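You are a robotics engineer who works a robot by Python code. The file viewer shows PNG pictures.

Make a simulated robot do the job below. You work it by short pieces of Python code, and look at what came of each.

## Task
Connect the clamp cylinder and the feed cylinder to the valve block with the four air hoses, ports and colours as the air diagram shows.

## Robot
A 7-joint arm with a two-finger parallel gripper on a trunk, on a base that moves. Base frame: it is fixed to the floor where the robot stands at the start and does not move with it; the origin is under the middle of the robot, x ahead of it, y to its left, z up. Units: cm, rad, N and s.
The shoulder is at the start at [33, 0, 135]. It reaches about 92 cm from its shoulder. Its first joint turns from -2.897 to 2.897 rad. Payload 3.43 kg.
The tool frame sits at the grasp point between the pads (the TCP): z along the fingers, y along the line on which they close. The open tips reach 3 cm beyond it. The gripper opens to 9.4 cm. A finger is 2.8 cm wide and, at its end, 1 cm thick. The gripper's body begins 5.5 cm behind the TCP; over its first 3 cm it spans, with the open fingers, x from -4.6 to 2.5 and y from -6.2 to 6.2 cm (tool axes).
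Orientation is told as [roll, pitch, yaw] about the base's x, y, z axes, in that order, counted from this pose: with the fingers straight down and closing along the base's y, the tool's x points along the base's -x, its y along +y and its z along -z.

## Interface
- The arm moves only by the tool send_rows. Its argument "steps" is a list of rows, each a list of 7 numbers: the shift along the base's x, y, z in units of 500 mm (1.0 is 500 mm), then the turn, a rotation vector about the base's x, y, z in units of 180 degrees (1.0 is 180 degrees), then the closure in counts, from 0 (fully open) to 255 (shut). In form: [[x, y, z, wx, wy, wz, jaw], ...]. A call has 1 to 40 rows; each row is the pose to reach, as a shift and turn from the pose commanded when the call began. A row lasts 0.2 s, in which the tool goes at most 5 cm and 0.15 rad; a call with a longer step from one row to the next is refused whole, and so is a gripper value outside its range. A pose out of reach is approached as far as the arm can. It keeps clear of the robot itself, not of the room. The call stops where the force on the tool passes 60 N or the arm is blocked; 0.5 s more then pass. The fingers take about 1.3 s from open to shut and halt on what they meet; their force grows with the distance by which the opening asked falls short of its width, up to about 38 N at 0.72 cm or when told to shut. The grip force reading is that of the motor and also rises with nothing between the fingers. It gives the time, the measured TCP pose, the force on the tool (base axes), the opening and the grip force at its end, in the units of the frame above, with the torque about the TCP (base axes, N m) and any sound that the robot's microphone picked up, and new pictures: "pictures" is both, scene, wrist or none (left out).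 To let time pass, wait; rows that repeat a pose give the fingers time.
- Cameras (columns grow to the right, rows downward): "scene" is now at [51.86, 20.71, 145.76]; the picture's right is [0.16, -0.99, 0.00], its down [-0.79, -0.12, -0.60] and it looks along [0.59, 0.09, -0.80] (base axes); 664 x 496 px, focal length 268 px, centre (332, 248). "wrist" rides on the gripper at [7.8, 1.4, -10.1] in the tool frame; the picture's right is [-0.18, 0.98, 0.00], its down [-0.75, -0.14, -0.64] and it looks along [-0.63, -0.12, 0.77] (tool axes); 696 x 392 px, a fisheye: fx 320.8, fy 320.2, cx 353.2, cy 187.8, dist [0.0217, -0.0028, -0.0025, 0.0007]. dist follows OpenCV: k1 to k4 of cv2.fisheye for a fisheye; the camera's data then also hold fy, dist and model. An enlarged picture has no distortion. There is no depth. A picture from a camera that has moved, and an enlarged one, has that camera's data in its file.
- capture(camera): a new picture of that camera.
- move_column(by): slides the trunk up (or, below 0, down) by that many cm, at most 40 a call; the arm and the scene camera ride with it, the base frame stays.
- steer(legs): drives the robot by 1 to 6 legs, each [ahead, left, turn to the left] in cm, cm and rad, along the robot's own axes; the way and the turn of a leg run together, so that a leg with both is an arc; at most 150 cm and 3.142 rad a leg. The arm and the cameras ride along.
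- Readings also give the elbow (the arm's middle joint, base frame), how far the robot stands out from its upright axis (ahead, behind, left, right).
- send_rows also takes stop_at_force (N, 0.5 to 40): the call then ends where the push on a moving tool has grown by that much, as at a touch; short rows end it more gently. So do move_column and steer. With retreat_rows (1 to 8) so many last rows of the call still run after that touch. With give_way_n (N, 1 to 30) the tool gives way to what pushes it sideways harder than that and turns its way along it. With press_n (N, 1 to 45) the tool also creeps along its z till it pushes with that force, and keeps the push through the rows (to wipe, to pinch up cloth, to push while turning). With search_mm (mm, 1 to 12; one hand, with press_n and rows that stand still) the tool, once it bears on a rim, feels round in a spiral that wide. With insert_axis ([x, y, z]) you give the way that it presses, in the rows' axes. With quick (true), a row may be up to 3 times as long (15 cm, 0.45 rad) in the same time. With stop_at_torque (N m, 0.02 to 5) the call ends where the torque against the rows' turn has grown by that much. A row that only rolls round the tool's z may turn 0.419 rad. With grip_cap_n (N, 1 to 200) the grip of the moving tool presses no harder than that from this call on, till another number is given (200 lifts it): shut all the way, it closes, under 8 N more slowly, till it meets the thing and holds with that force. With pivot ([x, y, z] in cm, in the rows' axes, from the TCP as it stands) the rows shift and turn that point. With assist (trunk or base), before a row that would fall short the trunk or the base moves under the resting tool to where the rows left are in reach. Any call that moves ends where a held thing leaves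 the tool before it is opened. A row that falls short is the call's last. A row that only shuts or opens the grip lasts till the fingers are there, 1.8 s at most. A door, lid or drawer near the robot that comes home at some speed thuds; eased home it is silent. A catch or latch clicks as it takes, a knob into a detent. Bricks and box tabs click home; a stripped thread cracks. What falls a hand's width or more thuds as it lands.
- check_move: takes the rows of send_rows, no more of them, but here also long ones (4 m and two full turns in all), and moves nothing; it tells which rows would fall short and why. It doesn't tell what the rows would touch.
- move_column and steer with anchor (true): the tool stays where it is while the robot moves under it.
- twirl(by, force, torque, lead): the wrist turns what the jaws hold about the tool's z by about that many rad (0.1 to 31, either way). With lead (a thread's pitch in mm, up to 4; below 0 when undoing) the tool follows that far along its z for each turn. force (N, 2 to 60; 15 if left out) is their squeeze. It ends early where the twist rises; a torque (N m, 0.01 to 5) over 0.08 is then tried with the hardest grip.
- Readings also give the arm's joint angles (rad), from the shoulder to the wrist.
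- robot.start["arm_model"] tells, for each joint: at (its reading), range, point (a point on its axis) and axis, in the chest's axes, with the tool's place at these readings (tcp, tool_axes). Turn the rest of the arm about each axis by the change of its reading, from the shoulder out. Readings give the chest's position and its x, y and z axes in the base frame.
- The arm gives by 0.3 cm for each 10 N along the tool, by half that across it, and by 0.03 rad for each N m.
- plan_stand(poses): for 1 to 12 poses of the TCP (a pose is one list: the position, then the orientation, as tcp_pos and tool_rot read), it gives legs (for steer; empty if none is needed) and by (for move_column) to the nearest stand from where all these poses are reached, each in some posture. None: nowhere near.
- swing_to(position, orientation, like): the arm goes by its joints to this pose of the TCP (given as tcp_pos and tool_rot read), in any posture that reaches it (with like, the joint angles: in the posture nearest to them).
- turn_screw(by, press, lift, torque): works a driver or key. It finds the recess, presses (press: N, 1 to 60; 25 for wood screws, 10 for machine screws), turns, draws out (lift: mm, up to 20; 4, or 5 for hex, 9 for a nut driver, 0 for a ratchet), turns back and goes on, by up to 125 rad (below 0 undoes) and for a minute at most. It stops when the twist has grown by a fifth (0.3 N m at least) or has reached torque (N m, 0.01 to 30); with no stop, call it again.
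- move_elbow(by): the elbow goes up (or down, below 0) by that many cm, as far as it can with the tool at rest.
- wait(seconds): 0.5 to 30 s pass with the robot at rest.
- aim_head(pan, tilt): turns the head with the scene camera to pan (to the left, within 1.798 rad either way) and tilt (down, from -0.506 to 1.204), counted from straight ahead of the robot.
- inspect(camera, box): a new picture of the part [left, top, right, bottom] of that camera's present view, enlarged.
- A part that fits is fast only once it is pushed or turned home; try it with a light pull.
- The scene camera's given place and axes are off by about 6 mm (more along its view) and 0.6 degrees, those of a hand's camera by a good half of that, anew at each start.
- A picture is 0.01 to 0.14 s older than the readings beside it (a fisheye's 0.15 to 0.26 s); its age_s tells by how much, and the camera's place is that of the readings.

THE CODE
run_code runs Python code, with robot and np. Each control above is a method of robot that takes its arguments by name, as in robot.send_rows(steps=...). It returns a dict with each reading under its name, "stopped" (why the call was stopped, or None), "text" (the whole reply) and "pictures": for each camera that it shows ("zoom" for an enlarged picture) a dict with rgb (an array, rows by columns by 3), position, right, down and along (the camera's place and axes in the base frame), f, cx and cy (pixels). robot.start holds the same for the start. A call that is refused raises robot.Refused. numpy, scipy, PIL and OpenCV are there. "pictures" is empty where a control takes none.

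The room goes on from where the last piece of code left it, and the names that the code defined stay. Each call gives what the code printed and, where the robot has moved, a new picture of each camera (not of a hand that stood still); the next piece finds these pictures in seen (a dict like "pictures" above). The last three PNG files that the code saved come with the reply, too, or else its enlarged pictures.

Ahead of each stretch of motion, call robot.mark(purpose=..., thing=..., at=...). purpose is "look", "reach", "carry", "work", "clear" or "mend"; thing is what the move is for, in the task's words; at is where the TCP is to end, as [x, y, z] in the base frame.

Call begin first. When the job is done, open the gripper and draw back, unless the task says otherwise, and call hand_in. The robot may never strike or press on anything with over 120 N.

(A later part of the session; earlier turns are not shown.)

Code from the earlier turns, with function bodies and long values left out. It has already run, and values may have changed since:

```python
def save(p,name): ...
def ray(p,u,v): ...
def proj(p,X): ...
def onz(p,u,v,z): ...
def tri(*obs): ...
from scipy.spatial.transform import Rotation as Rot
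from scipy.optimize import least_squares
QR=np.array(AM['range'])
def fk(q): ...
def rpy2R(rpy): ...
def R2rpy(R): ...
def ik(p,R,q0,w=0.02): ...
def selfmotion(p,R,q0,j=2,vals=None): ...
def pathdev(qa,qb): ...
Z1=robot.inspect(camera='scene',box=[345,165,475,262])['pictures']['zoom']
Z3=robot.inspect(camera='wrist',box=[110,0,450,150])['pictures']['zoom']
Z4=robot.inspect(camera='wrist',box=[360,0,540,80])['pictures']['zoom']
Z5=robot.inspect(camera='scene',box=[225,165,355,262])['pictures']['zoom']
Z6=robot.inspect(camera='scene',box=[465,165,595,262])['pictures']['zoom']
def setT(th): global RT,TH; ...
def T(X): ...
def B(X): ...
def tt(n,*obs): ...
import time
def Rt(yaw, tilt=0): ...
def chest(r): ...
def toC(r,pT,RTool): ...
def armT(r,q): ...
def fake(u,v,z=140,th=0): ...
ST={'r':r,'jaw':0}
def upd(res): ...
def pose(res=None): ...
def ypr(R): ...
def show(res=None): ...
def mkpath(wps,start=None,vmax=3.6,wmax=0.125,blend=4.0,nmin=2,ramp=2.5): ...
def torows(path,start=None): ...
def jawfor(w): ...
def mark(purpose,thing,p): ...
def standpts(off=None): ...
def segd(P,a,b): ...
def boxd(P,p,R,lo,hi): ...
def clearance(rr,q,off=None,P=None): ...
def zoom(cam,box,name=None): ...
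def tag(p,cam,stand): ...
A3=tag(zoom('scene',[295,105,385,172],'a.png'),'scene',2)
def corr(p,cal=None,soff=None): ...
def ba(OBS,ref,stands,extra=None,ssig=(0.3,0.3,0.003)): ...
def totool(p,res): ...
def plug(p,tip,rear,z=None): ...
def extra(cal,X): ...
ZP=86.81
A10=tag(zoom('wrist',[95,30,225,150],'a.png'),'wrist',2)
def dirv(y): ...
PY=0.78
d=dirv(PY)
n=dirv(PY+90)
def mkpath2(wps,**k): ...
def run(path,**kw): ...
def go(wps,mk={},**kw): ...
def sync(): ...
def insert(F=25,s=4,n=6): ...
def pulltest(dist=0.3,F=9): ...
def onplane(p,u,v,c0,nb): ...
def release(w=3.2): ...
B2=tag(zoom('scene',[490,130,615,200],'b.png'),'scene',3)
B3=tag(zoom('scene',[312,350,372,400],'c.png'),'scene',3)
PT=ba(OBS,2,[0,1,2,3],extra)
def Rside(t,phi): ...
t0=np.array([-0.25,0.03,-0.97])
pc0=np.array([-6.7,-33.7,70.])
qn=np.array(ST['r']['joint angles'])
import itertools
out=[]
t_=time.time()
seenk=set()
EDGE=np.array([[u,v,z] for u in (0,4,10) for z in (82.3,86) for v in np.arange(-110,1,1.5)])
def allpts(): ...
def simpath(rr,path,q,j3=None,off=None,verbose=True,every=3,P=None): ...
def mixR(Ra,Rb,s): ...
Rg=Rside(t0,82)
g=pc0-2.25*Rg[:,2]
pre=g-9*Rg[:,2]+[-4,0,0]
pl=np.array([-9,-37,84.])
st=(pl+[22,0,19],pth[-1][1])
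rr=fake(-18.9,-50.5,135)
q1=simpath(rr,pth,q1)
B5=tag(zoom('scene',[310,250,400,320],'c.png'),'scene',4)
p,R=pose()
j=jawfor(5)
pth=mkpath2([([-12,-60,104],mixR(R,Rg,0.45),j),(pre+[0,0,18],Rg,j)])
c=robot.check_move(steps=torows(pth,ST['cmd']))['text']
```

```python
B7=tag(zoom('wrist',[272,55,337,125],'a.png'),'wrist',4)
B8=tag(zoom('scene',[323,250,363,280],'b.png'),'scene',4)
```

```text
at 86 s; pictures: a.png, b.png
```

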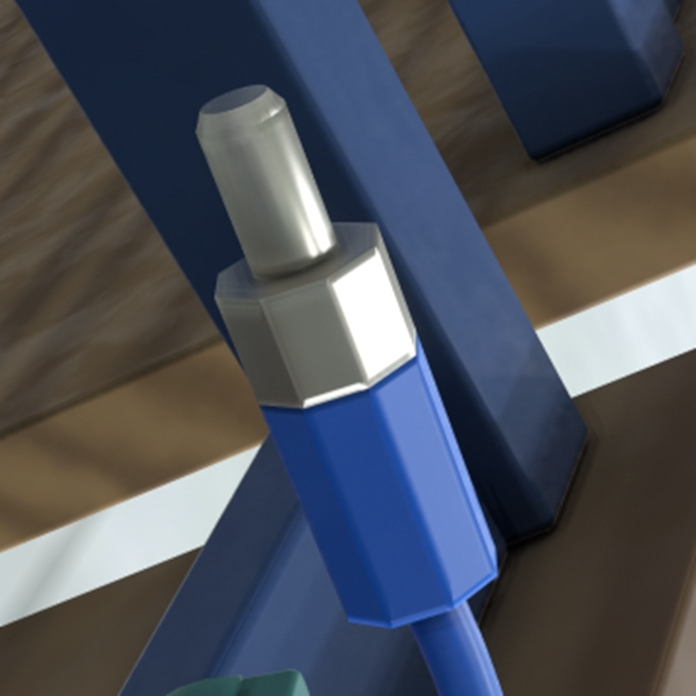

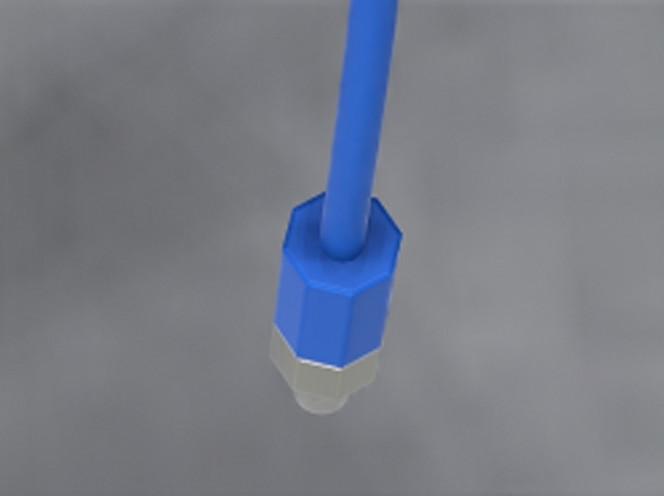

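```python
def t3(*obs):
    X,e=tri(*[(corr(p),u,v) for p,u,v in obs]); return T(X),e
tp,e1=t3((B7,233,100),(B8,321,392)); shp,e2=t3((B7,297,258),(B8,324,352)); rp,e3=t3((B7,421,590),(B8,343,242),(B3,332.5,362),(B5,230,244))
print(tp,e1,shp,e2,rp,e3,np.linalg.norm(tp-rp),np.linalg.norm(tp-shp))
t1=(tp-rp)/np.linalg.norm(tp-rp); print(t1)
# facet direction: octagon corners on the rear face in the scene zoom
for uv in ((283,247),(307,286),(352,295),(392,273),(402,236),(378,199),(292,209)):
    x=onplane(B8,*uv,rp,t1)-rp; print(x,round(np.linalg.norm(x),2),round(np.degrees(np.arctan2(x[1],x[0]))%45,1))
```

```text
[ -7.02 -33.67  67.05] [0.05, 0.05] [ -6.82 -33.68  68.4 ] [0.08, 0.08] [ -6.25 -33.76  71.57] [0.11, 0.07, 0.05, 0.04] 4.58470257049618 1.364179736961175
[-0.17  0.02 -0.99]
[-0.15  0.77  0.04] 0.79 11.2
[-0.71  0.47  0.13] 0.86 11.6
[-0.84 -0.11  0.14] 0.85 7.8
[-0.52 -0.64  0.08] 0.83 6.2
[ 0.02 -0.79 -0.02] 0.79 1.4
[ 0.56 -0.49 -0.1 ] 0.75 3.7
[ 0.4   0.65 -0.06] 0.76 13.1
at 86 s; pictures: none, as the robot has not moved
```

```python
Rg=Rside(t1,76); cen=(tp-3.3*t1+rp+1.33*t1)/2; g=cen-2.1*Rg[:,2]; print(g)
mark('reach','hanging plug of the blue hose',g)
pth=mkpath2([(g-4.5*Rg[:,2],Rg,jawfor(4.5)),(g,Rg,jawfor(3.4))],vmax=2.2)
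simpath(ST['r'],pth,ST['r']['joint angles'])
c=robot.check_move(steps=torows(pth,ST['cmd']))['text']; print(c)
if 'every row is in reach' in c:
    run(pth); show()
    B9=tag(zoom('wrist',[285,50,415,190],'a.png'),'wrist',4)
    B10=tag(zoom('scene',[320,245,380,290],'b.png'),'scene',4)
```

```text
[ -6.97 -35.77  70.33]
0 [-11.94 -44.59  70.24] [ 1.82  0.73 -2.18  1.77  2.28 -1.09 -1.57] 0.0 elb [-43.49 -73.82  86.92] {}
3 [ -8.45 -40.98  70.42] [ 1.78  0.66 -2.16  1.8   2.2  -0.95 -1.56] 0.0 elb [-42.06 -71.92  85.42] {'fore': 7.4, 'wrist': 7.4}
6 [ -7.   -36.16  70.34] [ 1.71  0.59 -2.17  1.81  2.12 -0.84 -1.53] 0.0 elb [-40.32 -69.95  84.13] {'fore': 6.7, 'wrist': 6.7}
7 [ -6.97 -35.77  70.33] [ 1.7   0.59 -2.17  1.81  2.12 -0.83 -1.53] 0.0 elb [-40.21 -69.8   84.04] {'fore': 6.7, 'wrist': 6.7}
worst {'upper': 33.7, 'elbow': 31.7, 'fore': 6.7, 'wrist': 6.7, 'hand': 8.1}
every row is in reach
tcp [ -6.96 -35.68  70.32] ypr [-5.67 80.1  81.65] F [-0.48  0.12 -0.5 ] M [0.01 0.01 0.  ] w 3.35 0.0 
  q [ 1.71  0.59 -2.18  1.82  2.1  -0.83 -1.51] elbow [-40.61 -69.47  83.7 ] sh [-40.74 -50.72 116.03] stopped None
   ["joints allow a turn about the tool's z of: [5.061, -1.571]"]
at 88 s; pictures: scene, wrist, a.png, b.png
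```

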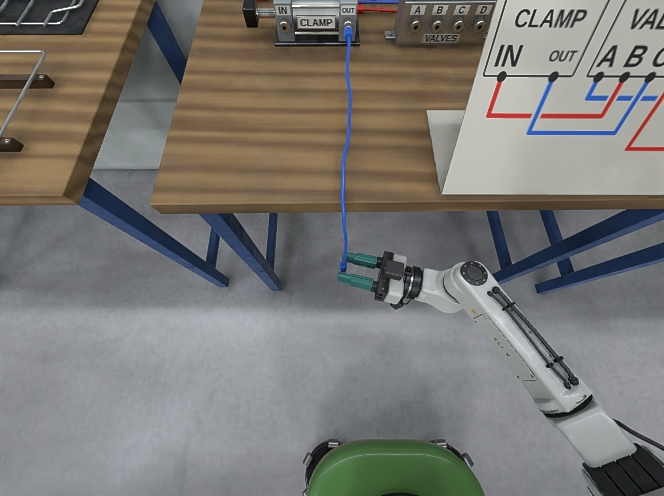

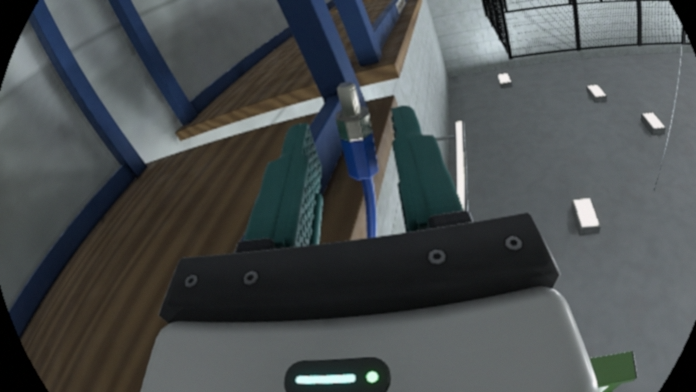

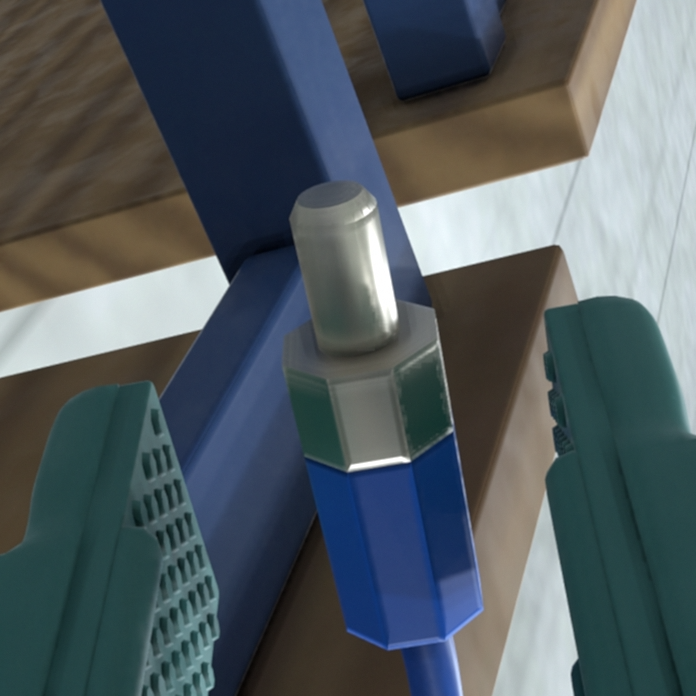

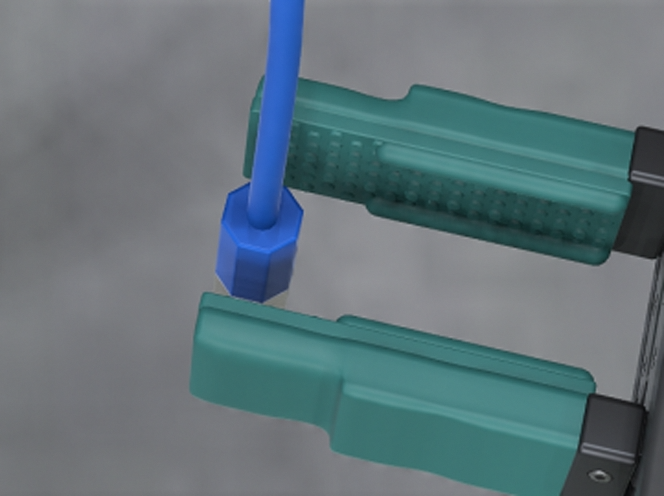

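```python
def intool(X,res=None):
    p,R=pose(res); return R.T@(X-p)
tp2,e=t3((B7,233,100),(B9,330,195),(B8,321,392)); sh2,e2=t3((B7,297,258),(B9,360,339),(B8,324,352)); rp2,e3=t3((B7,421,590),(B9,415,603),(B10,262,216),(B8,343,242))
print(intool(tp2),e,intool(sh2),e2,intool(rp2),e3)
p,R=ST['cmd']; run([(p,R,255)]); show()
B11=tag(zoom('wrist',[285,50,415,190],'a.png'),'wrist',4)
B12=tag(zoom('scene',[320,245,380,290],'b.png'),'scene',4)
```

```text
[3.29 0.04 2.03] [0.11, 0.11, 0.0] [1.91 0.06 2.03] [0.12, 0.08, 0.03] [-1.26  0.02  1.99] [0.15, 0.14, 0.01, 0.02]
tcp [ -7.03 -35.8   70.13] ypr [-5.56 80.33 81.65] F [ 0.29 -0.9  -0.2 ] M [-0.02  0.01 -0.03] w 1.35 38.2 
  q [ 1.72  0.59 -2.18  1.82  2.1  -0.83 -1.52] elbow [-40.39 -69.63  83.69] sh [-40.74 -50.72 116.03] stopped None
   ['mean force: [-0.03, 0.0, -0.13]', "joints allow a turn about the tool's z of: [5.061, -1.571]"]
at 89 s; pictures: scene, wrist, a.png, b.png
```

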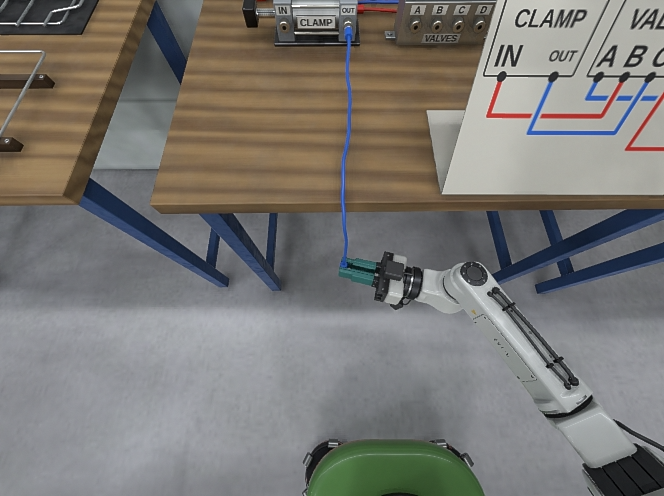

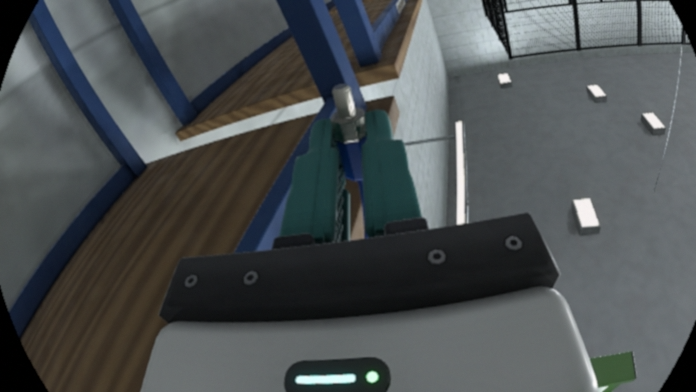

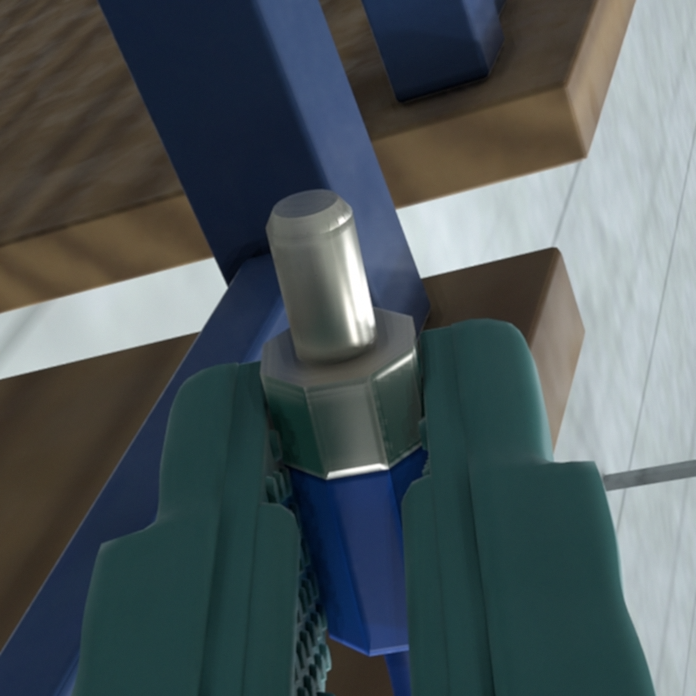

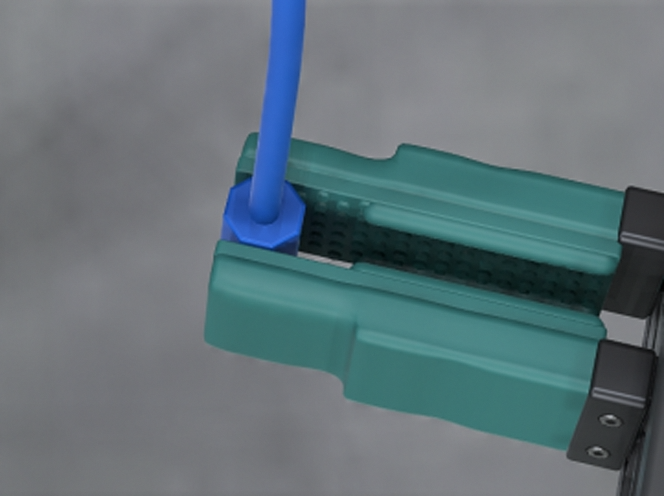

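```python
q=totool(corr(B11),ST['r']); print(onz(q,305,204,2.05),onz(q,338,348,2.05))
Rv=Rt(76); p,R=ST['cmd']
w1=(np.array([-10,-35.5,75.]),mixR(R,Rv,0.65),255)
pth1=mkpath2([w1]); q1=simpath(ST['r'],pth1,ST['r']['joint angles'])
for dz in (4,8,12,16,22):
    print(dz,{k:round(float(v),1) for k,v in clearance(fake(-40.74,-50.72,116+dz),q1,P=allpts()).items()})
rr=fake(-40.74,-50.72,138)
w2=(np.array([-3,-37,106.]),Rt(100),255)
q1=simpath(rr,mkpath([w2],start=(w1[0]+[0,0,22],w1[1])),q1)
for du in (6,12,18,24):
    print(du,{k:round(float(v),1) for k,v in clearance(fake(-40.74+du,-50.72,138),q1,P=allpts()).items()})
rr=fake(-16.74,-50.72,138)
pth=mkpath([([28,-45,103],Rt(150),255),([31.5,-57,95],Rt(180.8),255),([36.7,-57,92.5],Rt(180.8),255)],start=(w2[0]+[24,0,0],w2[1])); q1=simpath(rr,pth,q1)
```

```text
[ 3.21 -0.05  2.05] [ 1.83 -0.04  2.05]
0 [ -7.06 -35.76  70.35] [ 1.7   0.6  -2.18  1.84  2.08 -0.81 -1.49] 0.0 elb [-40.28 -70.12  84.22] {'fore': 6.7, 'wrist': 6.7, 'hand': 7.9}
3 [ -7.97 -35.68  71.79] [ 1.55  0.8  -2.27  2.11  1.53 -0.56 -0.9 ] 0.0 elb [-37.47 -75.68  88.56] {'wrist': 6.7, 'hand': 3.4}
6 [ -9.02 -35.59  73.45] [ 1.53  0.76 -2.28  2.29  0.93 -0.91 -0.36] 0.0 elb [-37.02 -74.49  87.59] {'wrist': 5.3, 'hand': 1.9}
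9 [ -9.93 -35.51  74.89] [ 1.34  0.76 -2.19  2.38  0.73 -1.27 -0.1 ] 0.0 elb [-32.45 -73.29  87.58] {'wrist': 5.5, 'hand': 2.0}
10 [-10.  -35.5  75. ] [ 1.32  0.76 -2.18  2.39  0.73 -1.3  -0.09] 0.0 elb [-31.99 -73.15  87.6 ] {'wrist': 5.6, 'hand': 2.0}
worst {'upper': 25.5, 'elbow': 23.5, 'fore': 6.7, 'wrist': 5.3, 'hand': 1.9}
4 {'upper': 25.9, 'elbow': 23.9, 'fore': 15.7, 'wrist': 5.7, 'hand': 2.1}
8 {'upper': 26.8, 'elbow': 24.8, 'fore': 18.0, 'wrist': 7.0, 'hand': 3.5}
12 {'upper': 28.2, 'elbow': 26.2, 'fore': 20.8, 'wrist': 9.4, 'hand': 5.5}
16 {'upper': 29.9, 'elbow': 27.9, 'fore': 23.8, 'wrist': 12.3, 'hand': 8.6}
22 {'upper': 33.2, 'elbow': 31.2, 'fore': 26.9, 'wrist': 17.3, 'hand': 13.8}
0 [ -9.79 -35.55  97.27] [ 1.3   0.76 -2.16  2.39  0.74 -1.32 -0.09] 0.0 elb [-31.31 -73.14 109.78] {}
3 [ -7.03 -36.14 100.82] [ 1.    0.89 -1.9   2.37  0.9  -1.54 -0.09] 0.0 elb [-22.69 -72.51 113.77] {}
6 [ -3.85 -36.82 104.91] [ 0.76  1.08 -1.73  2.31  1.1  -1.72 -0.15] 0.0 elb [-14.7  -70.33 119.96] {}
8 [ -3. -37. 106.] [ 0.71  1.13 -1.7   2.29  1.15 -1.77 -0.18] 0.0 elb [-13.06 -69.52 121.64] {}
worst {'upper': 24.4, 'elbow': 22.4, 'fore': 22.7, 'wrist': 17.4, 'hand': 13.6}
6 {'upper': 19.2, 'elbow': 17.2, 'fore': 17.5, 'wrist': 13.7, 'hand': 10.6}
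12 {'upper': 14.0, 'elbow': 12.0, 'fore': 12.4, 'wrist': 10.2, 'hand': 5.8}
18 {'upper': 9.1, 'elbow': 7.1, 'fore': 8.1, 'wrist': 8.2, 'hand': 3.4}
24 {'upper': 5.2, 'elbow': 3.2, 'fore': 5.4, 'wrist': 8.7, 'hand': 3.5}
0 [ 21.22 -37.03 106.  ] [ 0.71  1.13 -1.7   2.28  1.15 -1.76 -0.21] 0.0 elb [ 11.03 -69.54 121.81] {'upper': 5.3, 'elbow': 3.3, 'fore': 5.5, 'hand': 3.8}
3 [ 23.92 -38.75 105.46] [ 0.73  1.19 -1.72  2.21  1.18 -1.68 -0.6 ] 0.0 elb [ 11.29 -70.65 123.68] {'upper': 6.9, 'elbow': 4.9, 'fore': 6.5, 'hand': 4.8}
6 [ 26.78 -42.8  103.93] [ 0.79  1.24 -1.77  2.13  1.19 -1.58 -1.09] 0.0 elb [ 10.34 -72.99 125.4 ] {'elbow': 6.8, 'fore': 7.2, 'wrist': 7.0, 'hand': 4.1}
9 [ 29.07 -49.48 100.83] [ 0.9   1.28 -1.86  2.03  1.18 -1.46 -1.61] 0.0 elb [  7.94 -76.13 126.47] {'fore': 5.8, 'wrist': 6.4, 'hand': 5.1}
12 [ 31.3  -56.97  95.25] [ 0.97  1.29 -1.96  1.85  1.17 -1.29 -2.14] 0.0 elb [  6.   -77.78 126.2 ] {'fore': 2.5, 'wrist': 4.6}
15 [ 36.7 -57.   92.5] [ 0.83  1.25 -1.93  1.58  1.23 -1.24 -2.29] 0.0 elb [  9.31 -73.99 125.04] {'elbow': 7.0, 'fore': 3.0}
worst {'upper': 5.3, 'elbow': 3.3, 'fore': 2.5, 'wrist': 4.5, 'hand': 3.1}
at 89 s; pictures: none, as the robot has not moved
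```

```python
mark('carry','blue hose to valve port C',[35.4,-57.1,92.5])
run(pth1); show()
upd(robot.move_column(by=22)); sync(); show()
go([w2],pictures='both'); show()
```

```text
tcp [ -9.78 -35.46  74.95] ypr [72.02 31.23  3.55] F [ 0.58  0.26 -0.3 ] M [ 0.01 -0.   -0.03] w 1.34 37.8 
  q [ 1.22  0.92 -2.22  2.39  0.72 -1.14  0.06] elbow [-27.88 -75.99  91.6 ] sh [-40.73 -50.72 116.08] stopped None
   ["joints allow a turn about the tool's z of: [3.491, -4.014]"]
tcp [ -9.84 -35.49  96.9 ] ypr [72.14 31.17  3.72] F [ 1.17  0.94 -1.  ] M [-0.   -0.01  0.02] w 1.34 37.6 
  q [ 1.21  0.93 -2.21  2.39  0.72 -1.14  0.06] elbow [-27.87 -75.82 113.91] sh [-40.74 -50.6  137.69] stopped None
tcp [ -3.12 -37.01 106.24] ypr [100.1   -0.23  -0.11] F [-1.05 -0.46  0.2 ] M [-0.01  0.   -0.01] w 1.35 37.9 
  q [ 0.68  1.32 -1.8   2.31  1.23 -1.57 -0.1 ] elbow [-10.87 -70.8  127.85] sh [-40.74 -50.6  137.7 ] stopped None
   ["joints allow a turn about the tool's z of: [3.142, -2.967]"]
at 97 s; pictures: scene, wrist
```

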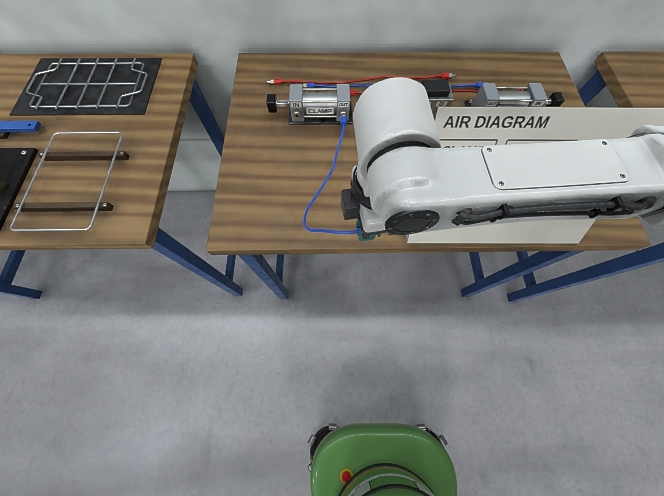

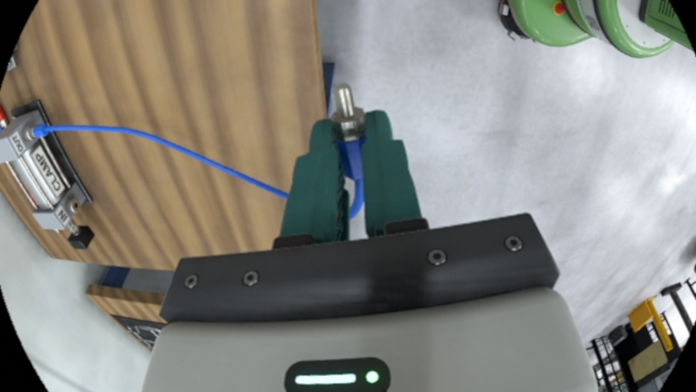

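```python
q1=np.array(ST['r']['joint angles'])
for du in (12,18,24):
    print(du,{k:round(float(v),1) for k,v in clearance(fake(-40.74+du,-50.6,137.7),q1,P=allpts()).items()})
rr=fake(-16.74,-50.6,137.7); p,R=pose()
pth=mkpath([([28.5,-45,103],Rt(150),255),([32,-57,95],Rt(180.8),255),([36.7,-57,92.5],Rt(180.8),255)],start=(p+[24,0,0],R)); simpath(rr,pth,q1)
```

```text
12 {'upper': 16.1, 'elbow': 14.1, 'fore': 14.4, 'wrist': 10.5, 'hand': 6.1}
18 {'upper': 12.5, 'elbow': 10.5, 'fore': 11.1, 'wrist': 8.5, 'hand': 3.7}
24 {'upper': 10.3, 'elbow': 8.3, 'fore': 9.7, 'wrist': 8.9, 'hand': 3.6}
0 [ 21.12 -37.04 106.24] [ 0.69  1.33 -1.8   2.3   1.24 -1.57 -0.13] 0.0 elb [ 13.29 -70.46 128.11] {'hand': 3.9}
3 [ 24.11 -38.73 105.66] [ 0.7   1.37 -1.81  2.21  1.27 -1.5  -0.54] 0.0 elb [ 13.23 -71.17 129.54] {'hand': 4.9}
6 [ 27.18 -42.71 104.03] [ 0.76  1.41 -1.86  2.12  1.28 -1.42 -1.03] 0.0 elb [ 12.14 -73.06 130.65] {'wrist': 7.3, 'hand': 4.5}
9 [ 29.55 -49.23 100.97] [ 0.85  1.43 -1.94  2.03  1.27 -1.31 -1.56] 0.0 elb [  9.9  -75.79 131.08] {'fore': 6.6, 'wrist': 6.7, 'hand': 5.5}
12 [ 31.66 -56.91  95.46] [ 0.92  1.41 -2.05  1.85  1.26 -1.17 -2.09] 0.0 elb [  7.9  -77.47 129.99] {'fore': 3.9, 'wrist': 4.8}
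15 [ 36.7 -57.   92.5] [ 0.8   1.35 -2.03  1.59  1.32 -1.13 -2.25] 0.0 elb [ 10.7  -73.86 127.99] {'fore': 4.8}
worst {'upper': 10.5, 'elbow': 8.5, 'fore': 3.9, 'wrist': 4.8, 'hand': 3.5}
at 97 s; pictures: none, as the robot has not moved
```

```python
upd(robot.steer(legs=[[24,0,0]])); sync(); show()
port=PT['C'].copy(); port[2]=90.42; TIP=3.23; PZ=2.05; goal=port-d*TIP+[0,0,PZ]; RI=Rt(180+PY)
pth=mkpath2([([28.5,-45,103],Rt(150),255),([32.5,-55.5,96],Rt(178),255),(goal-d*1.5+[0,0,0.8],RI,255)])
c=robot.check_move(steps=torows(pth,ST['cmd']))['text']; print(c)
if 'every row is in reach' in c:
    run(pth,pictures='both'); show(); print({k:round(float(v),1) for k,v in clearance(ST['r'],np.array(ST['r']['joint angles']),P=allpts()).items()})
    B13=tag(zoom('wrist',[260,0,420,140],'a.png'),'wrist',5)
```

```text
tcp [ 20.85 -36.64 106.11] ypr [100.38  -0.17  -0.17] F [ 0.58 -0.97 -0.3 ] M [ 0.01 -0.01 -0.02] w 1.34 38.4 
  q [ 0.69  1.32 -1.8   2.31  1.23 -1.57 -0.1 ] elbow [ 13.59 -70.05 128.14] sh [-16.6  -50.55 137.74] stopped None
every row is in reach
tcp [ 33.8  -57.06  93.37] ypr [-179.56   -0.17   -0.06] F [ 0.02  0.1  -0.3 ] M [ 0.01 -0.04 -0.01] w 1.35 38.3 
  q [ 0.88  1.36 -2.05  1.74  1.26 -1.14 -2.17] elbow [  8.77 -75.98 128.51] sh [-16.63 -50.56 137.78] stopped None
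   ["joints allow a turn about the tool's z of: [5.76, -0.873]"]
{'upper': 12.1, 'elbow': 10.1, 'fore': 3.5, 'wrist': 6.2, 'hand': 12.7}
at 103 s; pictures: scene, wrist, a.png
```

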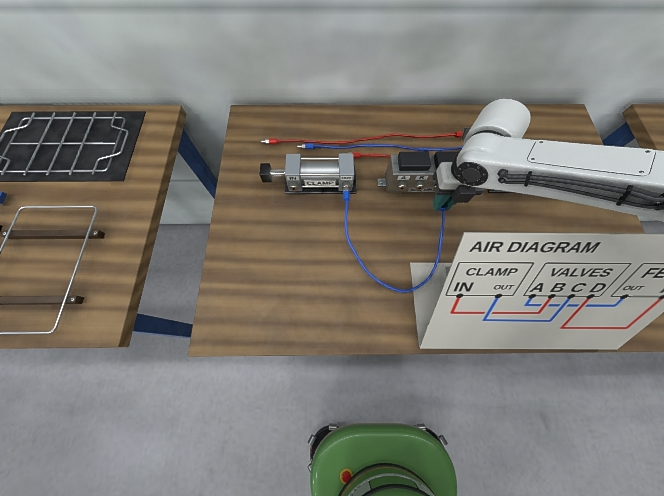

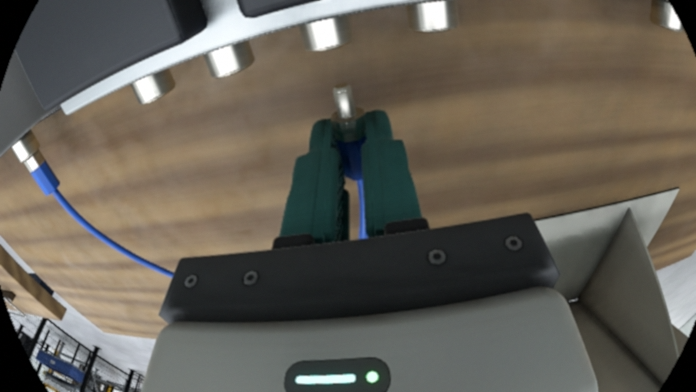

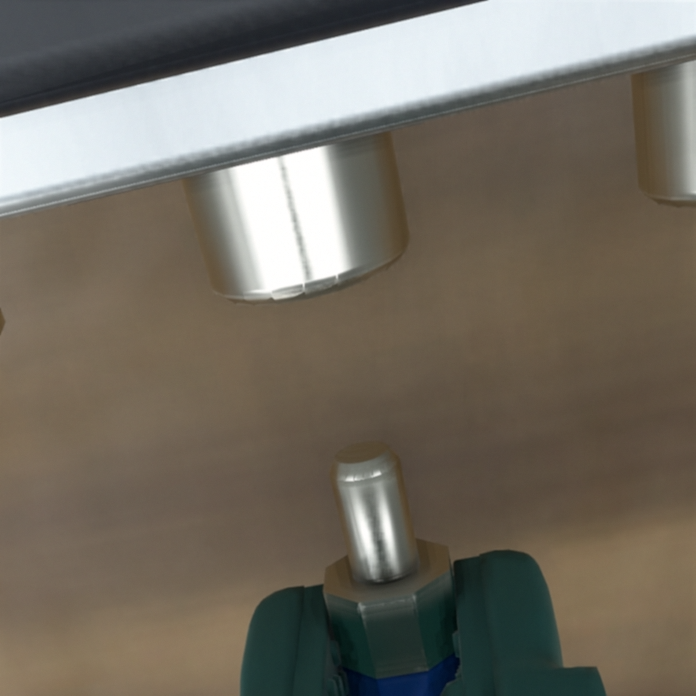

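```python
c=corr(B13); pc=T(onz(c,313,278,90.42)); print('port seen',pc,'model',port)
q=totool(c,ST['r']); tipt=onz(q,361,453,2.05); print('tip in tool',tipt)
p,R=pose(); print('port in tool',intool(pc))
```

```text
port seen [ 38.62 -56.83  90.42] model [ 38.64 -57.03  90.42]
tip in tool [3.27 0.   2.05]
port in tool [ 4.81 -0.19  2.96]
at 103 s; pictures: none, as the robot has not moved
```

```python
p,R=pose(); pcmd,Rc=ST['cmd']
tgt=np.array([38.63,-56.87,90.42]); goal=tgt-d*3.27+[0,0,2.05]+0.5*(pcmd-p)
go([(goal-d*0.45,RI,255)],mk=dict(vmax=1.0,ramp=1.5)); show()
mark('work','blue hose plug into valve port C',goal+d*1.4)
def insert(F=25,s=4,n=6,pivot=None):
    kw={} if pivot is None else dict(pivot=list(map(float,RT@pivot)))
    res=upd(robot.send_rows(steps=[[0,0,0,0,0,0,255]]*n,press_n=F,search_mm=s,insert_axis=list(map(float,RT@d)),pictures='wrist',**kw)); sync(); show(); return res
try: insert(pivot=d*3.27+np.array([0,0,-2.05]))
except robot.Refused as ex: print(ex); insert()
B14=tag(zoom('wrist',[280,30,410,150],'a.png'),'wrist',5)
```

```text
tcp [ 35.04 -57.19  92.37] ypr [-179.11   -0.23   -0.06] F [-0.49 -0.7  -0.7 ] M [0.02 0.   0.  ] w 1.35 37.6 
  q [ 0.85  1.34 -2.05  1.67  1.27 -1.13 -2.21] elbow [  9.42 -74.94 128.  ] sh [-16.62 -50.56 137.78] stopped None
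   ["joints allow a turn about the tool's z of: [5.76, -0.873]"]
tcp [ 37.06 -56.88  92.94] ypr [-179.16    1.38   -0.11] F [-3.54 -0.13  2.7 ] M [-0.01 -0.05 -0.02] w 1.34 38.0 
  q [ 0.79  1.33 -2.    1.57  1.33 -1.17 -2.28] elbow [ 10.87 -73.65 127.72] sh [-16.61 -50.55 137.78] stopped stopped in row 6: it sank and bears again, or is held from two sides; the commanded pose is now the measured one
   ['mean force: [-7.43, -2.08, 0.23]', "joints allow a turn about the tool's z of: [5.76, -0.698]", 'the tool went since the first touch: [1.32, 0.47, 0.49]', 'heard: snap', 'stopped in row 6: it sank and bears again, or is held from two sides; the commanded pose is now the measured one']
at 113 s; pictures: scene, wrist, a.png
```

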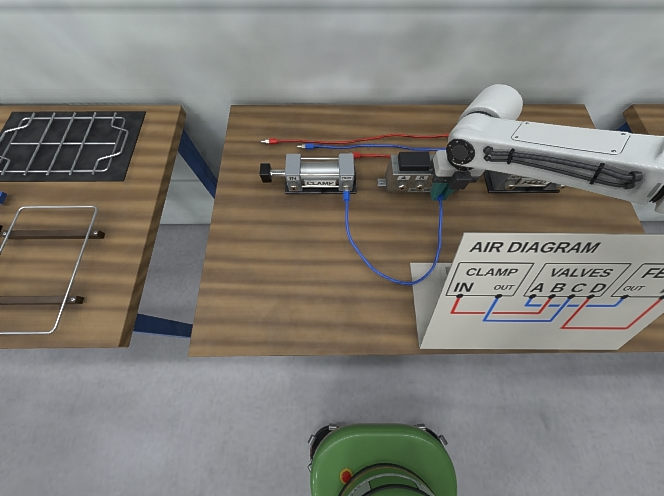

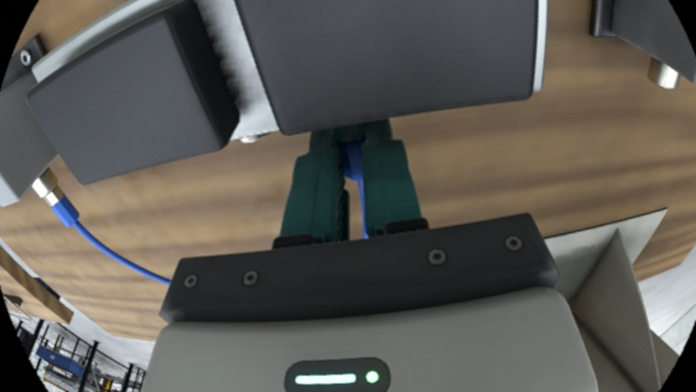

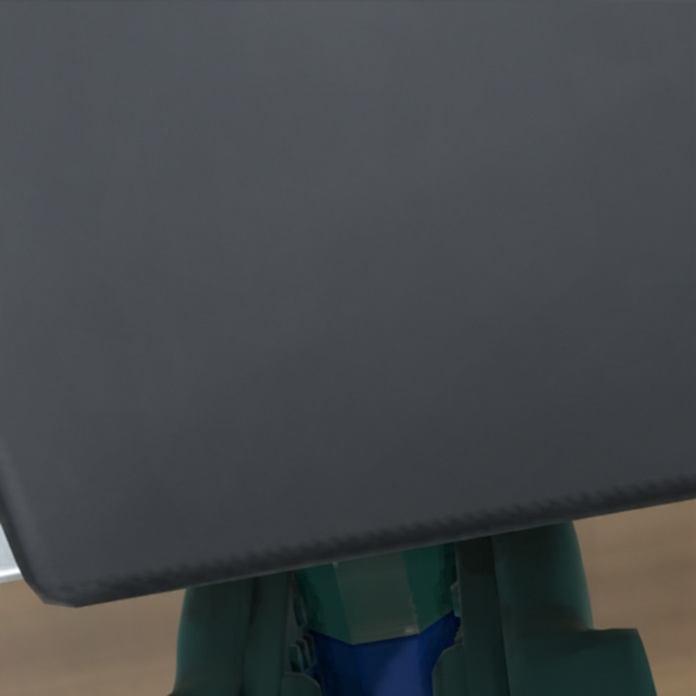

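```python
mark('work','light pull on the blue plug in port C',pose()[0])
pulltest(0.33,10)
def boxpts(lo,hi,s=0.7):
    g=[np.linspace(a,b,max(2,int((b-a)/s)+1)) for a,b in zip(lo,hi)]; return np.array(np.meshgrid(*g)).reshape(3,-1).T
for n_,p_,u_,v_ in (('clampOUT top BL',Z5,473,206),('BR',Z5,548,205),('FL',Z5,474,332),('FR',Z5,551,332),('IN BL',Z5,191,209),('rod BL',Z5,52,255)):
    print(n_,T(onz(corr(p_),u_,v_,93.6)))
print(t3((Z5,548,207),(A3,578,86),(A10,18,366)),t3((Z5,191,210),(A3,83,88),(A10,487,684)))
print(t3((Z6,126,198),(Z3,498,399),(B2,130,130)),t3((Z6,475,194),(Z3,334,432),(B2,503,129)),t3((Z6,596,238),(B2,628,181),(Z3,275,425)))
print('R2 left'); plug(Z5,(509,182),(597,182)); plug(Z4,(688,413),(593,433))
print('R2 right'); plug(Z6,(431,173),(338,175)); plug(Z3,(337,461),(373,454))
print('B1 left'); plug(Z5,(264,134),(352,133)); plug(A3,(145,68),(264,67))
print('B1 right'); plug(Z6,(173,126),(85,128)); plug(B2,(163,98),(70,100))
print('R1 left'); plug(Z5,(73,106),(160,104))
print('R1 right'); plug(Z1,(577,60),(491,65))
```

```text
tcp [ 37.04 -56.88  92.92] ypr [-179.11    0.8    -0.06] F [ 6.48  0.31 -1.3 ] M [ 0.02 -0.17  0.  ] w 1.34 38.2 
  q [ 0.8   1.33 -2.    1.58  1.32 -1.17 -2.27] elbow [ 10.79 -73.63 127.77] sh [-16.58 -50.56 137.77] stopped None
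   ["joints allow a turn about the tool's z of: [5.76, -0.698]"]
moved [-0.02 -0.   -0.02]
clampOUT top BL [ 46.3  -32.58  93.6 ]
BR [ 46.36 -36.06  93.6 ]
FL [ 39.85 -32.76  93.6 ]
FR [ 39.85 -36.2   93.6 ]
IN BL [ 46.11 -19.49  93.6 ]
rod BL [ 43.68 -13.36  93.6 ]
(array([ 46.27, -36.  ,  93.74]), [0.11, 0.07, 0.15]) (array([ 45.97, -19.54,  93.72]), [0.01, 0.1, 0.11])
(array([ 46.82, -73.46,  93.76]), [0.07, 0.04, 0.04]) (array([ 47.04, -90.02,  93.63]), [0.07, 0.18, 0.1]) (array([ 45.53, -96.27,  92.24]), [0.04, 0.04, 0.01])
R2 left
tip [ 51.72 -34.03  86.81] rear [ 51.73 -38.66  86.81] len 4.63 yaw 90.2
tip [ 51.75 -34.03  86.81] rear [ 51.83 -38.7   86.81] len 4.66 yaw 90.9
R2 right
tip [ 52.44 -94.65  86.81] rear [ 52.3  -89.7   86.81] len 4.96 yaw -88.4
tip [ 52.55 -94.57  86.81] rear [ 52.55 -90.07  86.81] len 4.51 yaw -90.0
B1 left
tip [ 54.63 -20.94  86.81] rear [ 54.71 -25.63  86.81] len 4.69 yaw 90.9
tip [ 54.63 -21.    86.81] rear [ 54.72 -25.54  86.81] len 4.53 yaw 91.1
B1 right
tip [ 55.31 -81.66  86.81] rear [ 55.17 -76.91  86.81] len 4.75 yaw -88.3
tip [ 55.36 -81.59  86.81] rear [ 55.2  -76.86  86.81] len 4.73 yaw -88.0
R1 left
tip [ 56.36 -10.55  86.81] rear [ 56.5  -15.21  86.81] len 4.66 yaw 91.7
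R1 right
tip [ 59.51 -71.17  86.81] rear [ 59.17 -66.41  86.81] len 4.77 yaw -85.9
at 115 s; pictures: scene, wrist
```

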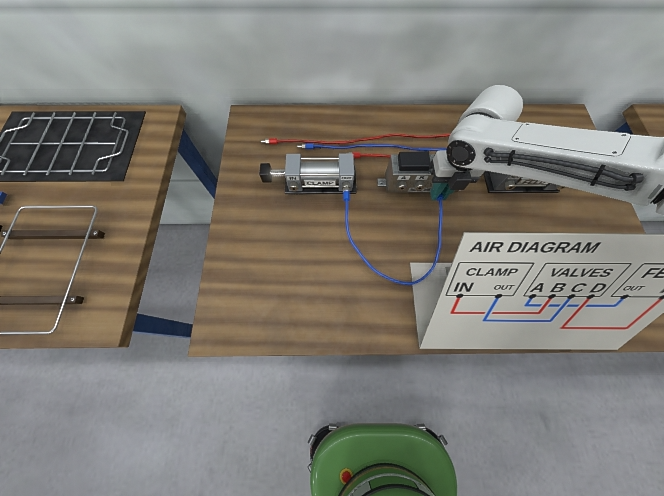

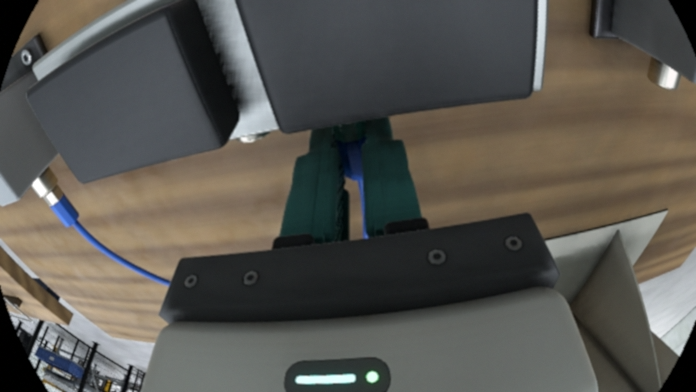

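```python
def letgo(w=3.0,lift=None):
    sync(); p,R=pose(); j=jawfor(w); run([(p,R,j)]); return p,R,j
def clr(): print({k:round(float(v),1) for k,v in clearance(ST['r'],np.array(ST['r']['joint angles']),P=allpts()).items()})
def safego(wps,mk={},sim=True,**kw):
    pth=mkpath2(wps,**mk)
    if sim: simpath(ST['r'],pth,ST['r']['joint angles'],verbose=False)
    c=robot.check_move(steps=torows(pth,ST['cmd']))['text']
    if 'every row is in reach' not in c: raise RuntimeError(c)
    res=run(pth,**kw); show(); return res
mark('clear','blue hose plug in port C',[35,-54,106])
p,R,j=letgo()
safego([(p+[-0.4,0,4],R,j),([35,-50,105],Rt(150),j)]); clr()
g=np.array([51.76,-37.33,89.1])
mark('reach','near red hose, left plug',g)
upd(robot.steer(legs=[[16,-5,0]])); sync(); show(); clr()
safego([([51.8,-41,100.5],Rt(100),j),(g+[0,0,7],Rt(90.5),jawfor(2.8))],pictures='both'); clr()
C1=tag(zoom('wrist',[280,60,430,210],'a.png'),'wrist',6)
```

```text
worst {'upper': 11.1, 'elbow': 9.1, 'fore': 5.5, 'wrist': 10.2, 'hand': 10.1}
tcp [ 34.63 -49.89 104.78] ypr [149.94   0.74   0.  ] F [-0.   -0.41  0.3 ] M [-0.01 -0.01 -0.01] w 2.97 0.0 
  q [ 0.8   1.47 -1.83  1.88  1.4  -1.35 -1.51] elbow [ 11.79 -74.37 133.31] sh [-16.65 -50.46 137.93] stopped None
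   ["joints allow a turn about the tool's z of: [4.712, -1.396]"]
{'upper': 15.7, 'elbow': 13.7, 'fore': 12.4, 'wrist': 12.8, 'hand': 9.8}
tcp [ 51.08 -55.29 104.73] ypr [149.89   0.74   0.  ] F [ 0.54  0.89 -0.2 ] M [-0.03  0.02  0.01] w 2.97 0.1 
  q [ 0.8   1.47 -1.83  1.88  1.4  -1.35 -1.51] elbow [ 27.84 -79.47 132.97] sh [ -0.16 -55.43 137.96] stopped None
{'upper': 16.8, 'elbow': 15.9, 'fore': 18.9, 'wrist': 26.5, 'hand': 26.3}
worst {'upper': 12.0, 'elbow': 12.8, 'fore': 15.8, 'wrist': 26.2, 'hand': 25.8}
tcp [ 51.83 -37.22  96.31] ypr [90.47 -0.   -0.23] F [-0.26  0.58 -0.2 ] M [-0.02  0.03  0.02] w 2.86 0.0 
  q [ 0.38  1.23 -1.8   1.6   1.22 -1.36 -0.29] elbow [ 33.36 -65.12 124.57] sh [ -0.35 -55.59 137.84] stopped None
   ["joints allow a turn about the tool's z of: [3.84, -2.793]"]
{'upper': 11.8, 'elbow': 12.6, 'fore': 15.6, 'wrist': 26.9, 'hand': 28.9}
at 123 s; pictures: scene, wrist, a.png
```

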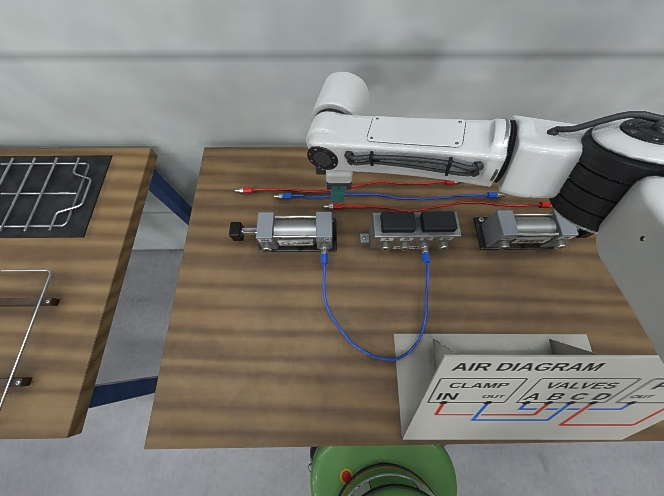

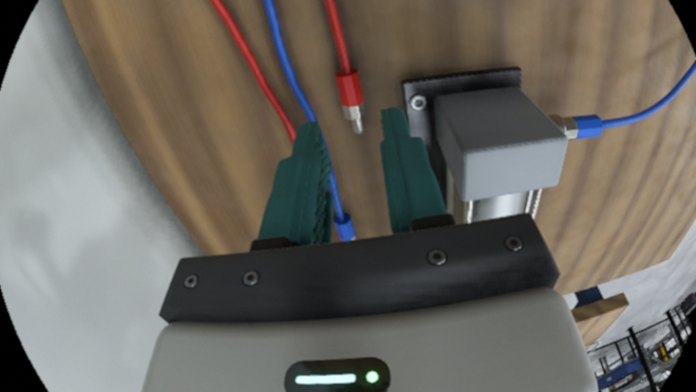

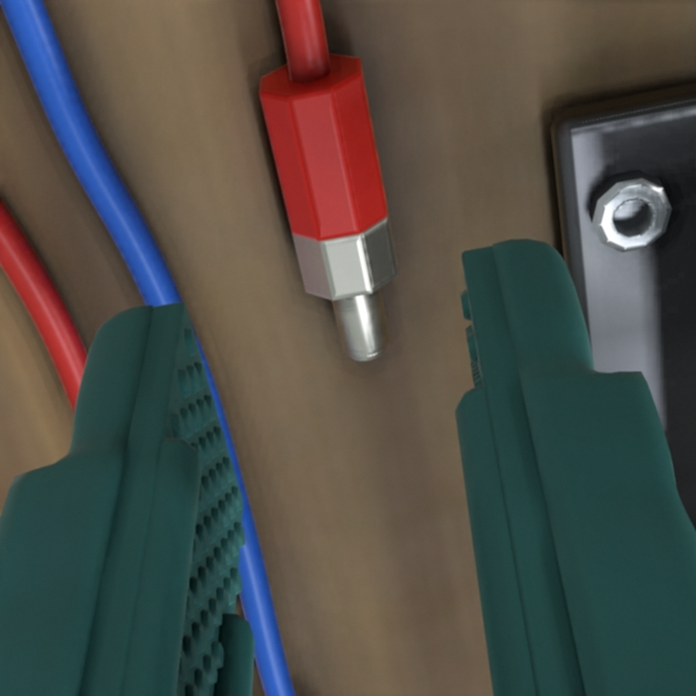

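```python
a,dd=plug(C1,(365,350),(310,74))
for uv in ((110,210),(160,295),(215,400),(250,580),(553,115)): print(T(onz(corr(C1),*uv,86.35)))
def pick(g,yaw,w=2.6,mirror=False,z=89.12):
    R=Rt(yaw+(180 if mirror else 0)); g=np.array([g[0],g[1],z]); j=jawfor(w)
    safego([(g+[0,0,0.9],R,j)],mk=dict(vmax=2.5),sim=False)
    run([(g+[0,0,dz],R,j) for dz in (0.55,0.3,0.12,0.0)],stop_at_force=4); show()
rear=T(onz(corr(C1),310,74,ZP)); g=(a-3.25*dd+rear+1.4*dd)/2; print(g)
pick(g,90.5)
C2=tag(zoom('wrist',[290,100,420,215],'a.png'),'wrist',6)
```

```text
tip [ 51.95 -34.06  86.81] rear [ 51.97 -38.61  86.81] len 4.55 yaw 90.2
[ 55.47 -36.96  86.35]
[ 55.09 -35.41  86.35]
[ 54.68 -33.31  86.35]
[ 54.97 -29.31  86.35]
[ 48.57 -37.2   86.35]
[ 51.96 -37.26  86.81]
tcp [ 51.9  -37.38  89.99] ypr [90.58 -0.06  0.11] F [ 0.12  0.07 -0.6 ] M [-0.03 -0.01  0.04] w 2.65 0.0 
  q [ 0.34  1.15 -1.85  1.45  1.17 -1.27 -0.34] elbow [ 32.42 -63.25 122.11] sh [ -0.31 -55.45 138.2 ] stopped None
   ["joints allow a turn about the tool's z of: [3.84, -2.618]"]
tcp [ 51.78 -37.12  89.09] ypr [90.58 -0.06  0.11] F [ 0.17 -0.56 -0.2 ] M [-0.02  0.    0.  ] w 2.65 0.0 
  q [ 0.33  1.13 -1.86  1.42  1.16 -1.25 -0.35] elbow [ 32.04 -62.91 121.33] sh [ -0.31 -55.45 138.2 ] stopped None
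   ["joints allow a turn about the tool's z of: [3.665, -2.618]"]
at 126 s; pictures: scene, wrist, a.png
```

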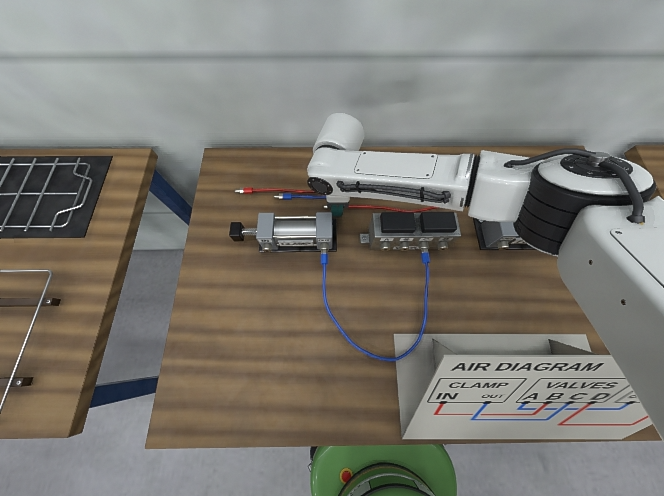

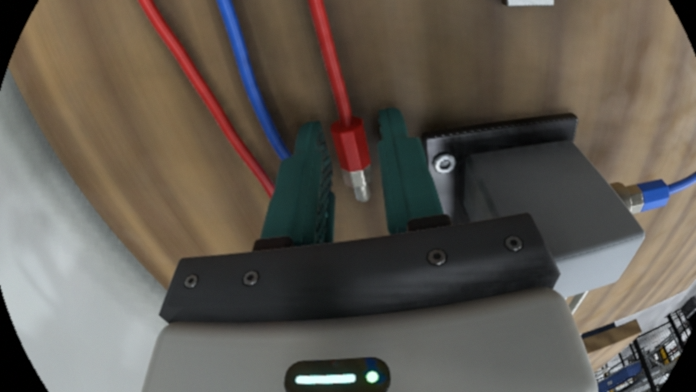

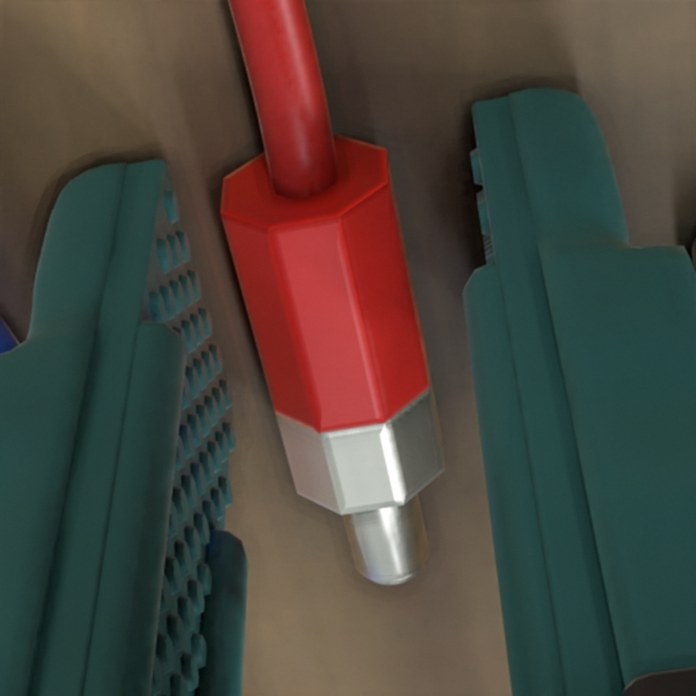

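```python
def grip():
    p,R=ST['cmd']; run([(p,R,255)]); show(); return pose()[0][2]-ZP
def platform(C,uv,PZ):
    q=totool(corr(C),C['r']); x=onz(q,*uv,PZ); print('rear in tool',x); return 4.65-x[0]
PZ=grip(); PZ=(PZ+ST['cmd'][0][2]-ZP)/2; print('PZ',PZ)
TIP=platform(C2,(305,184),PZ)
port=PT['D'].copy(); port[2]=90.55; goal=port-d*TIP+[0,0,PZ]
mark('carry','red hose to valve port D',goal)
p,R=ST['cmd']
safego([(p+[0.1,-0.3,6],R,255),([47,-46,104],Rt(70),255),([35,-57,103],Rt(20),255),(port-d*7.0+n*1.5+[0,0,4.6],Rt(PY),255)],pictures='both'); clr()
C3=tag(zoom('wrist',[300,110,420,250],'a.png'),'wrist',6); print(proj(corr(C3),B(port)))
```

```text
tcp [ 51.72 -37.12  89.12] ypr [90.58 -0.06  0.11] F [-0.24  0.68 -0.2 ] M [-0.   -0.02 -0.01] w 1.36 38.0 
  q [ 0.33  1.13 -1.86  1.43  1.16 -1.25 -0.35] elbow [ 32.04 -62.91 121.33] sh [ -0.31 -55.45 138.2 ] stopped None
   ['mean force: [-0.11, -0.08, 0.18]', "joints allow a turn about the tool's z of: [3.665, -2.618]"]
PZ 2.306287499999989
rear in tool [ 1.49 -0.21  2.31]
worst {'upper': 3.6, 'elbow': 1.6, 'fore': -1.3, 'wrist': 4.5, 'hand': 4.7}
tcp [ 32.09 -60.01  95.42] ypr [ 0.57  0.06 -0.4 ] F [ 0.46 -0.63 -0.8 ] M [0.   0.01 0.02] w 1.36 37.9 
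  q [ 1.35  1.07 -2.13  2.33  0.83 -1.57  1.12] elbow [  9.28 -85.91 118.63] sh [ -0.29 -55.59 138.24] stopped None
   ["joints allow a turn about the tool's z of: [2.269, -4.538]", 'the forearm leant on something, up to 29 N', 'hardest press of base, trunk or arm so far: 39 N']
{'upper': 3.6, 'elbow': 1.6, 'fore': -1.0, 'wrist': 4.8, 'hand': 5.1}
[322.86 515.31]
at 132 s; hardest press of base, trunk or arm so far: 39 N; pictures: scene, wrist, a.png
```

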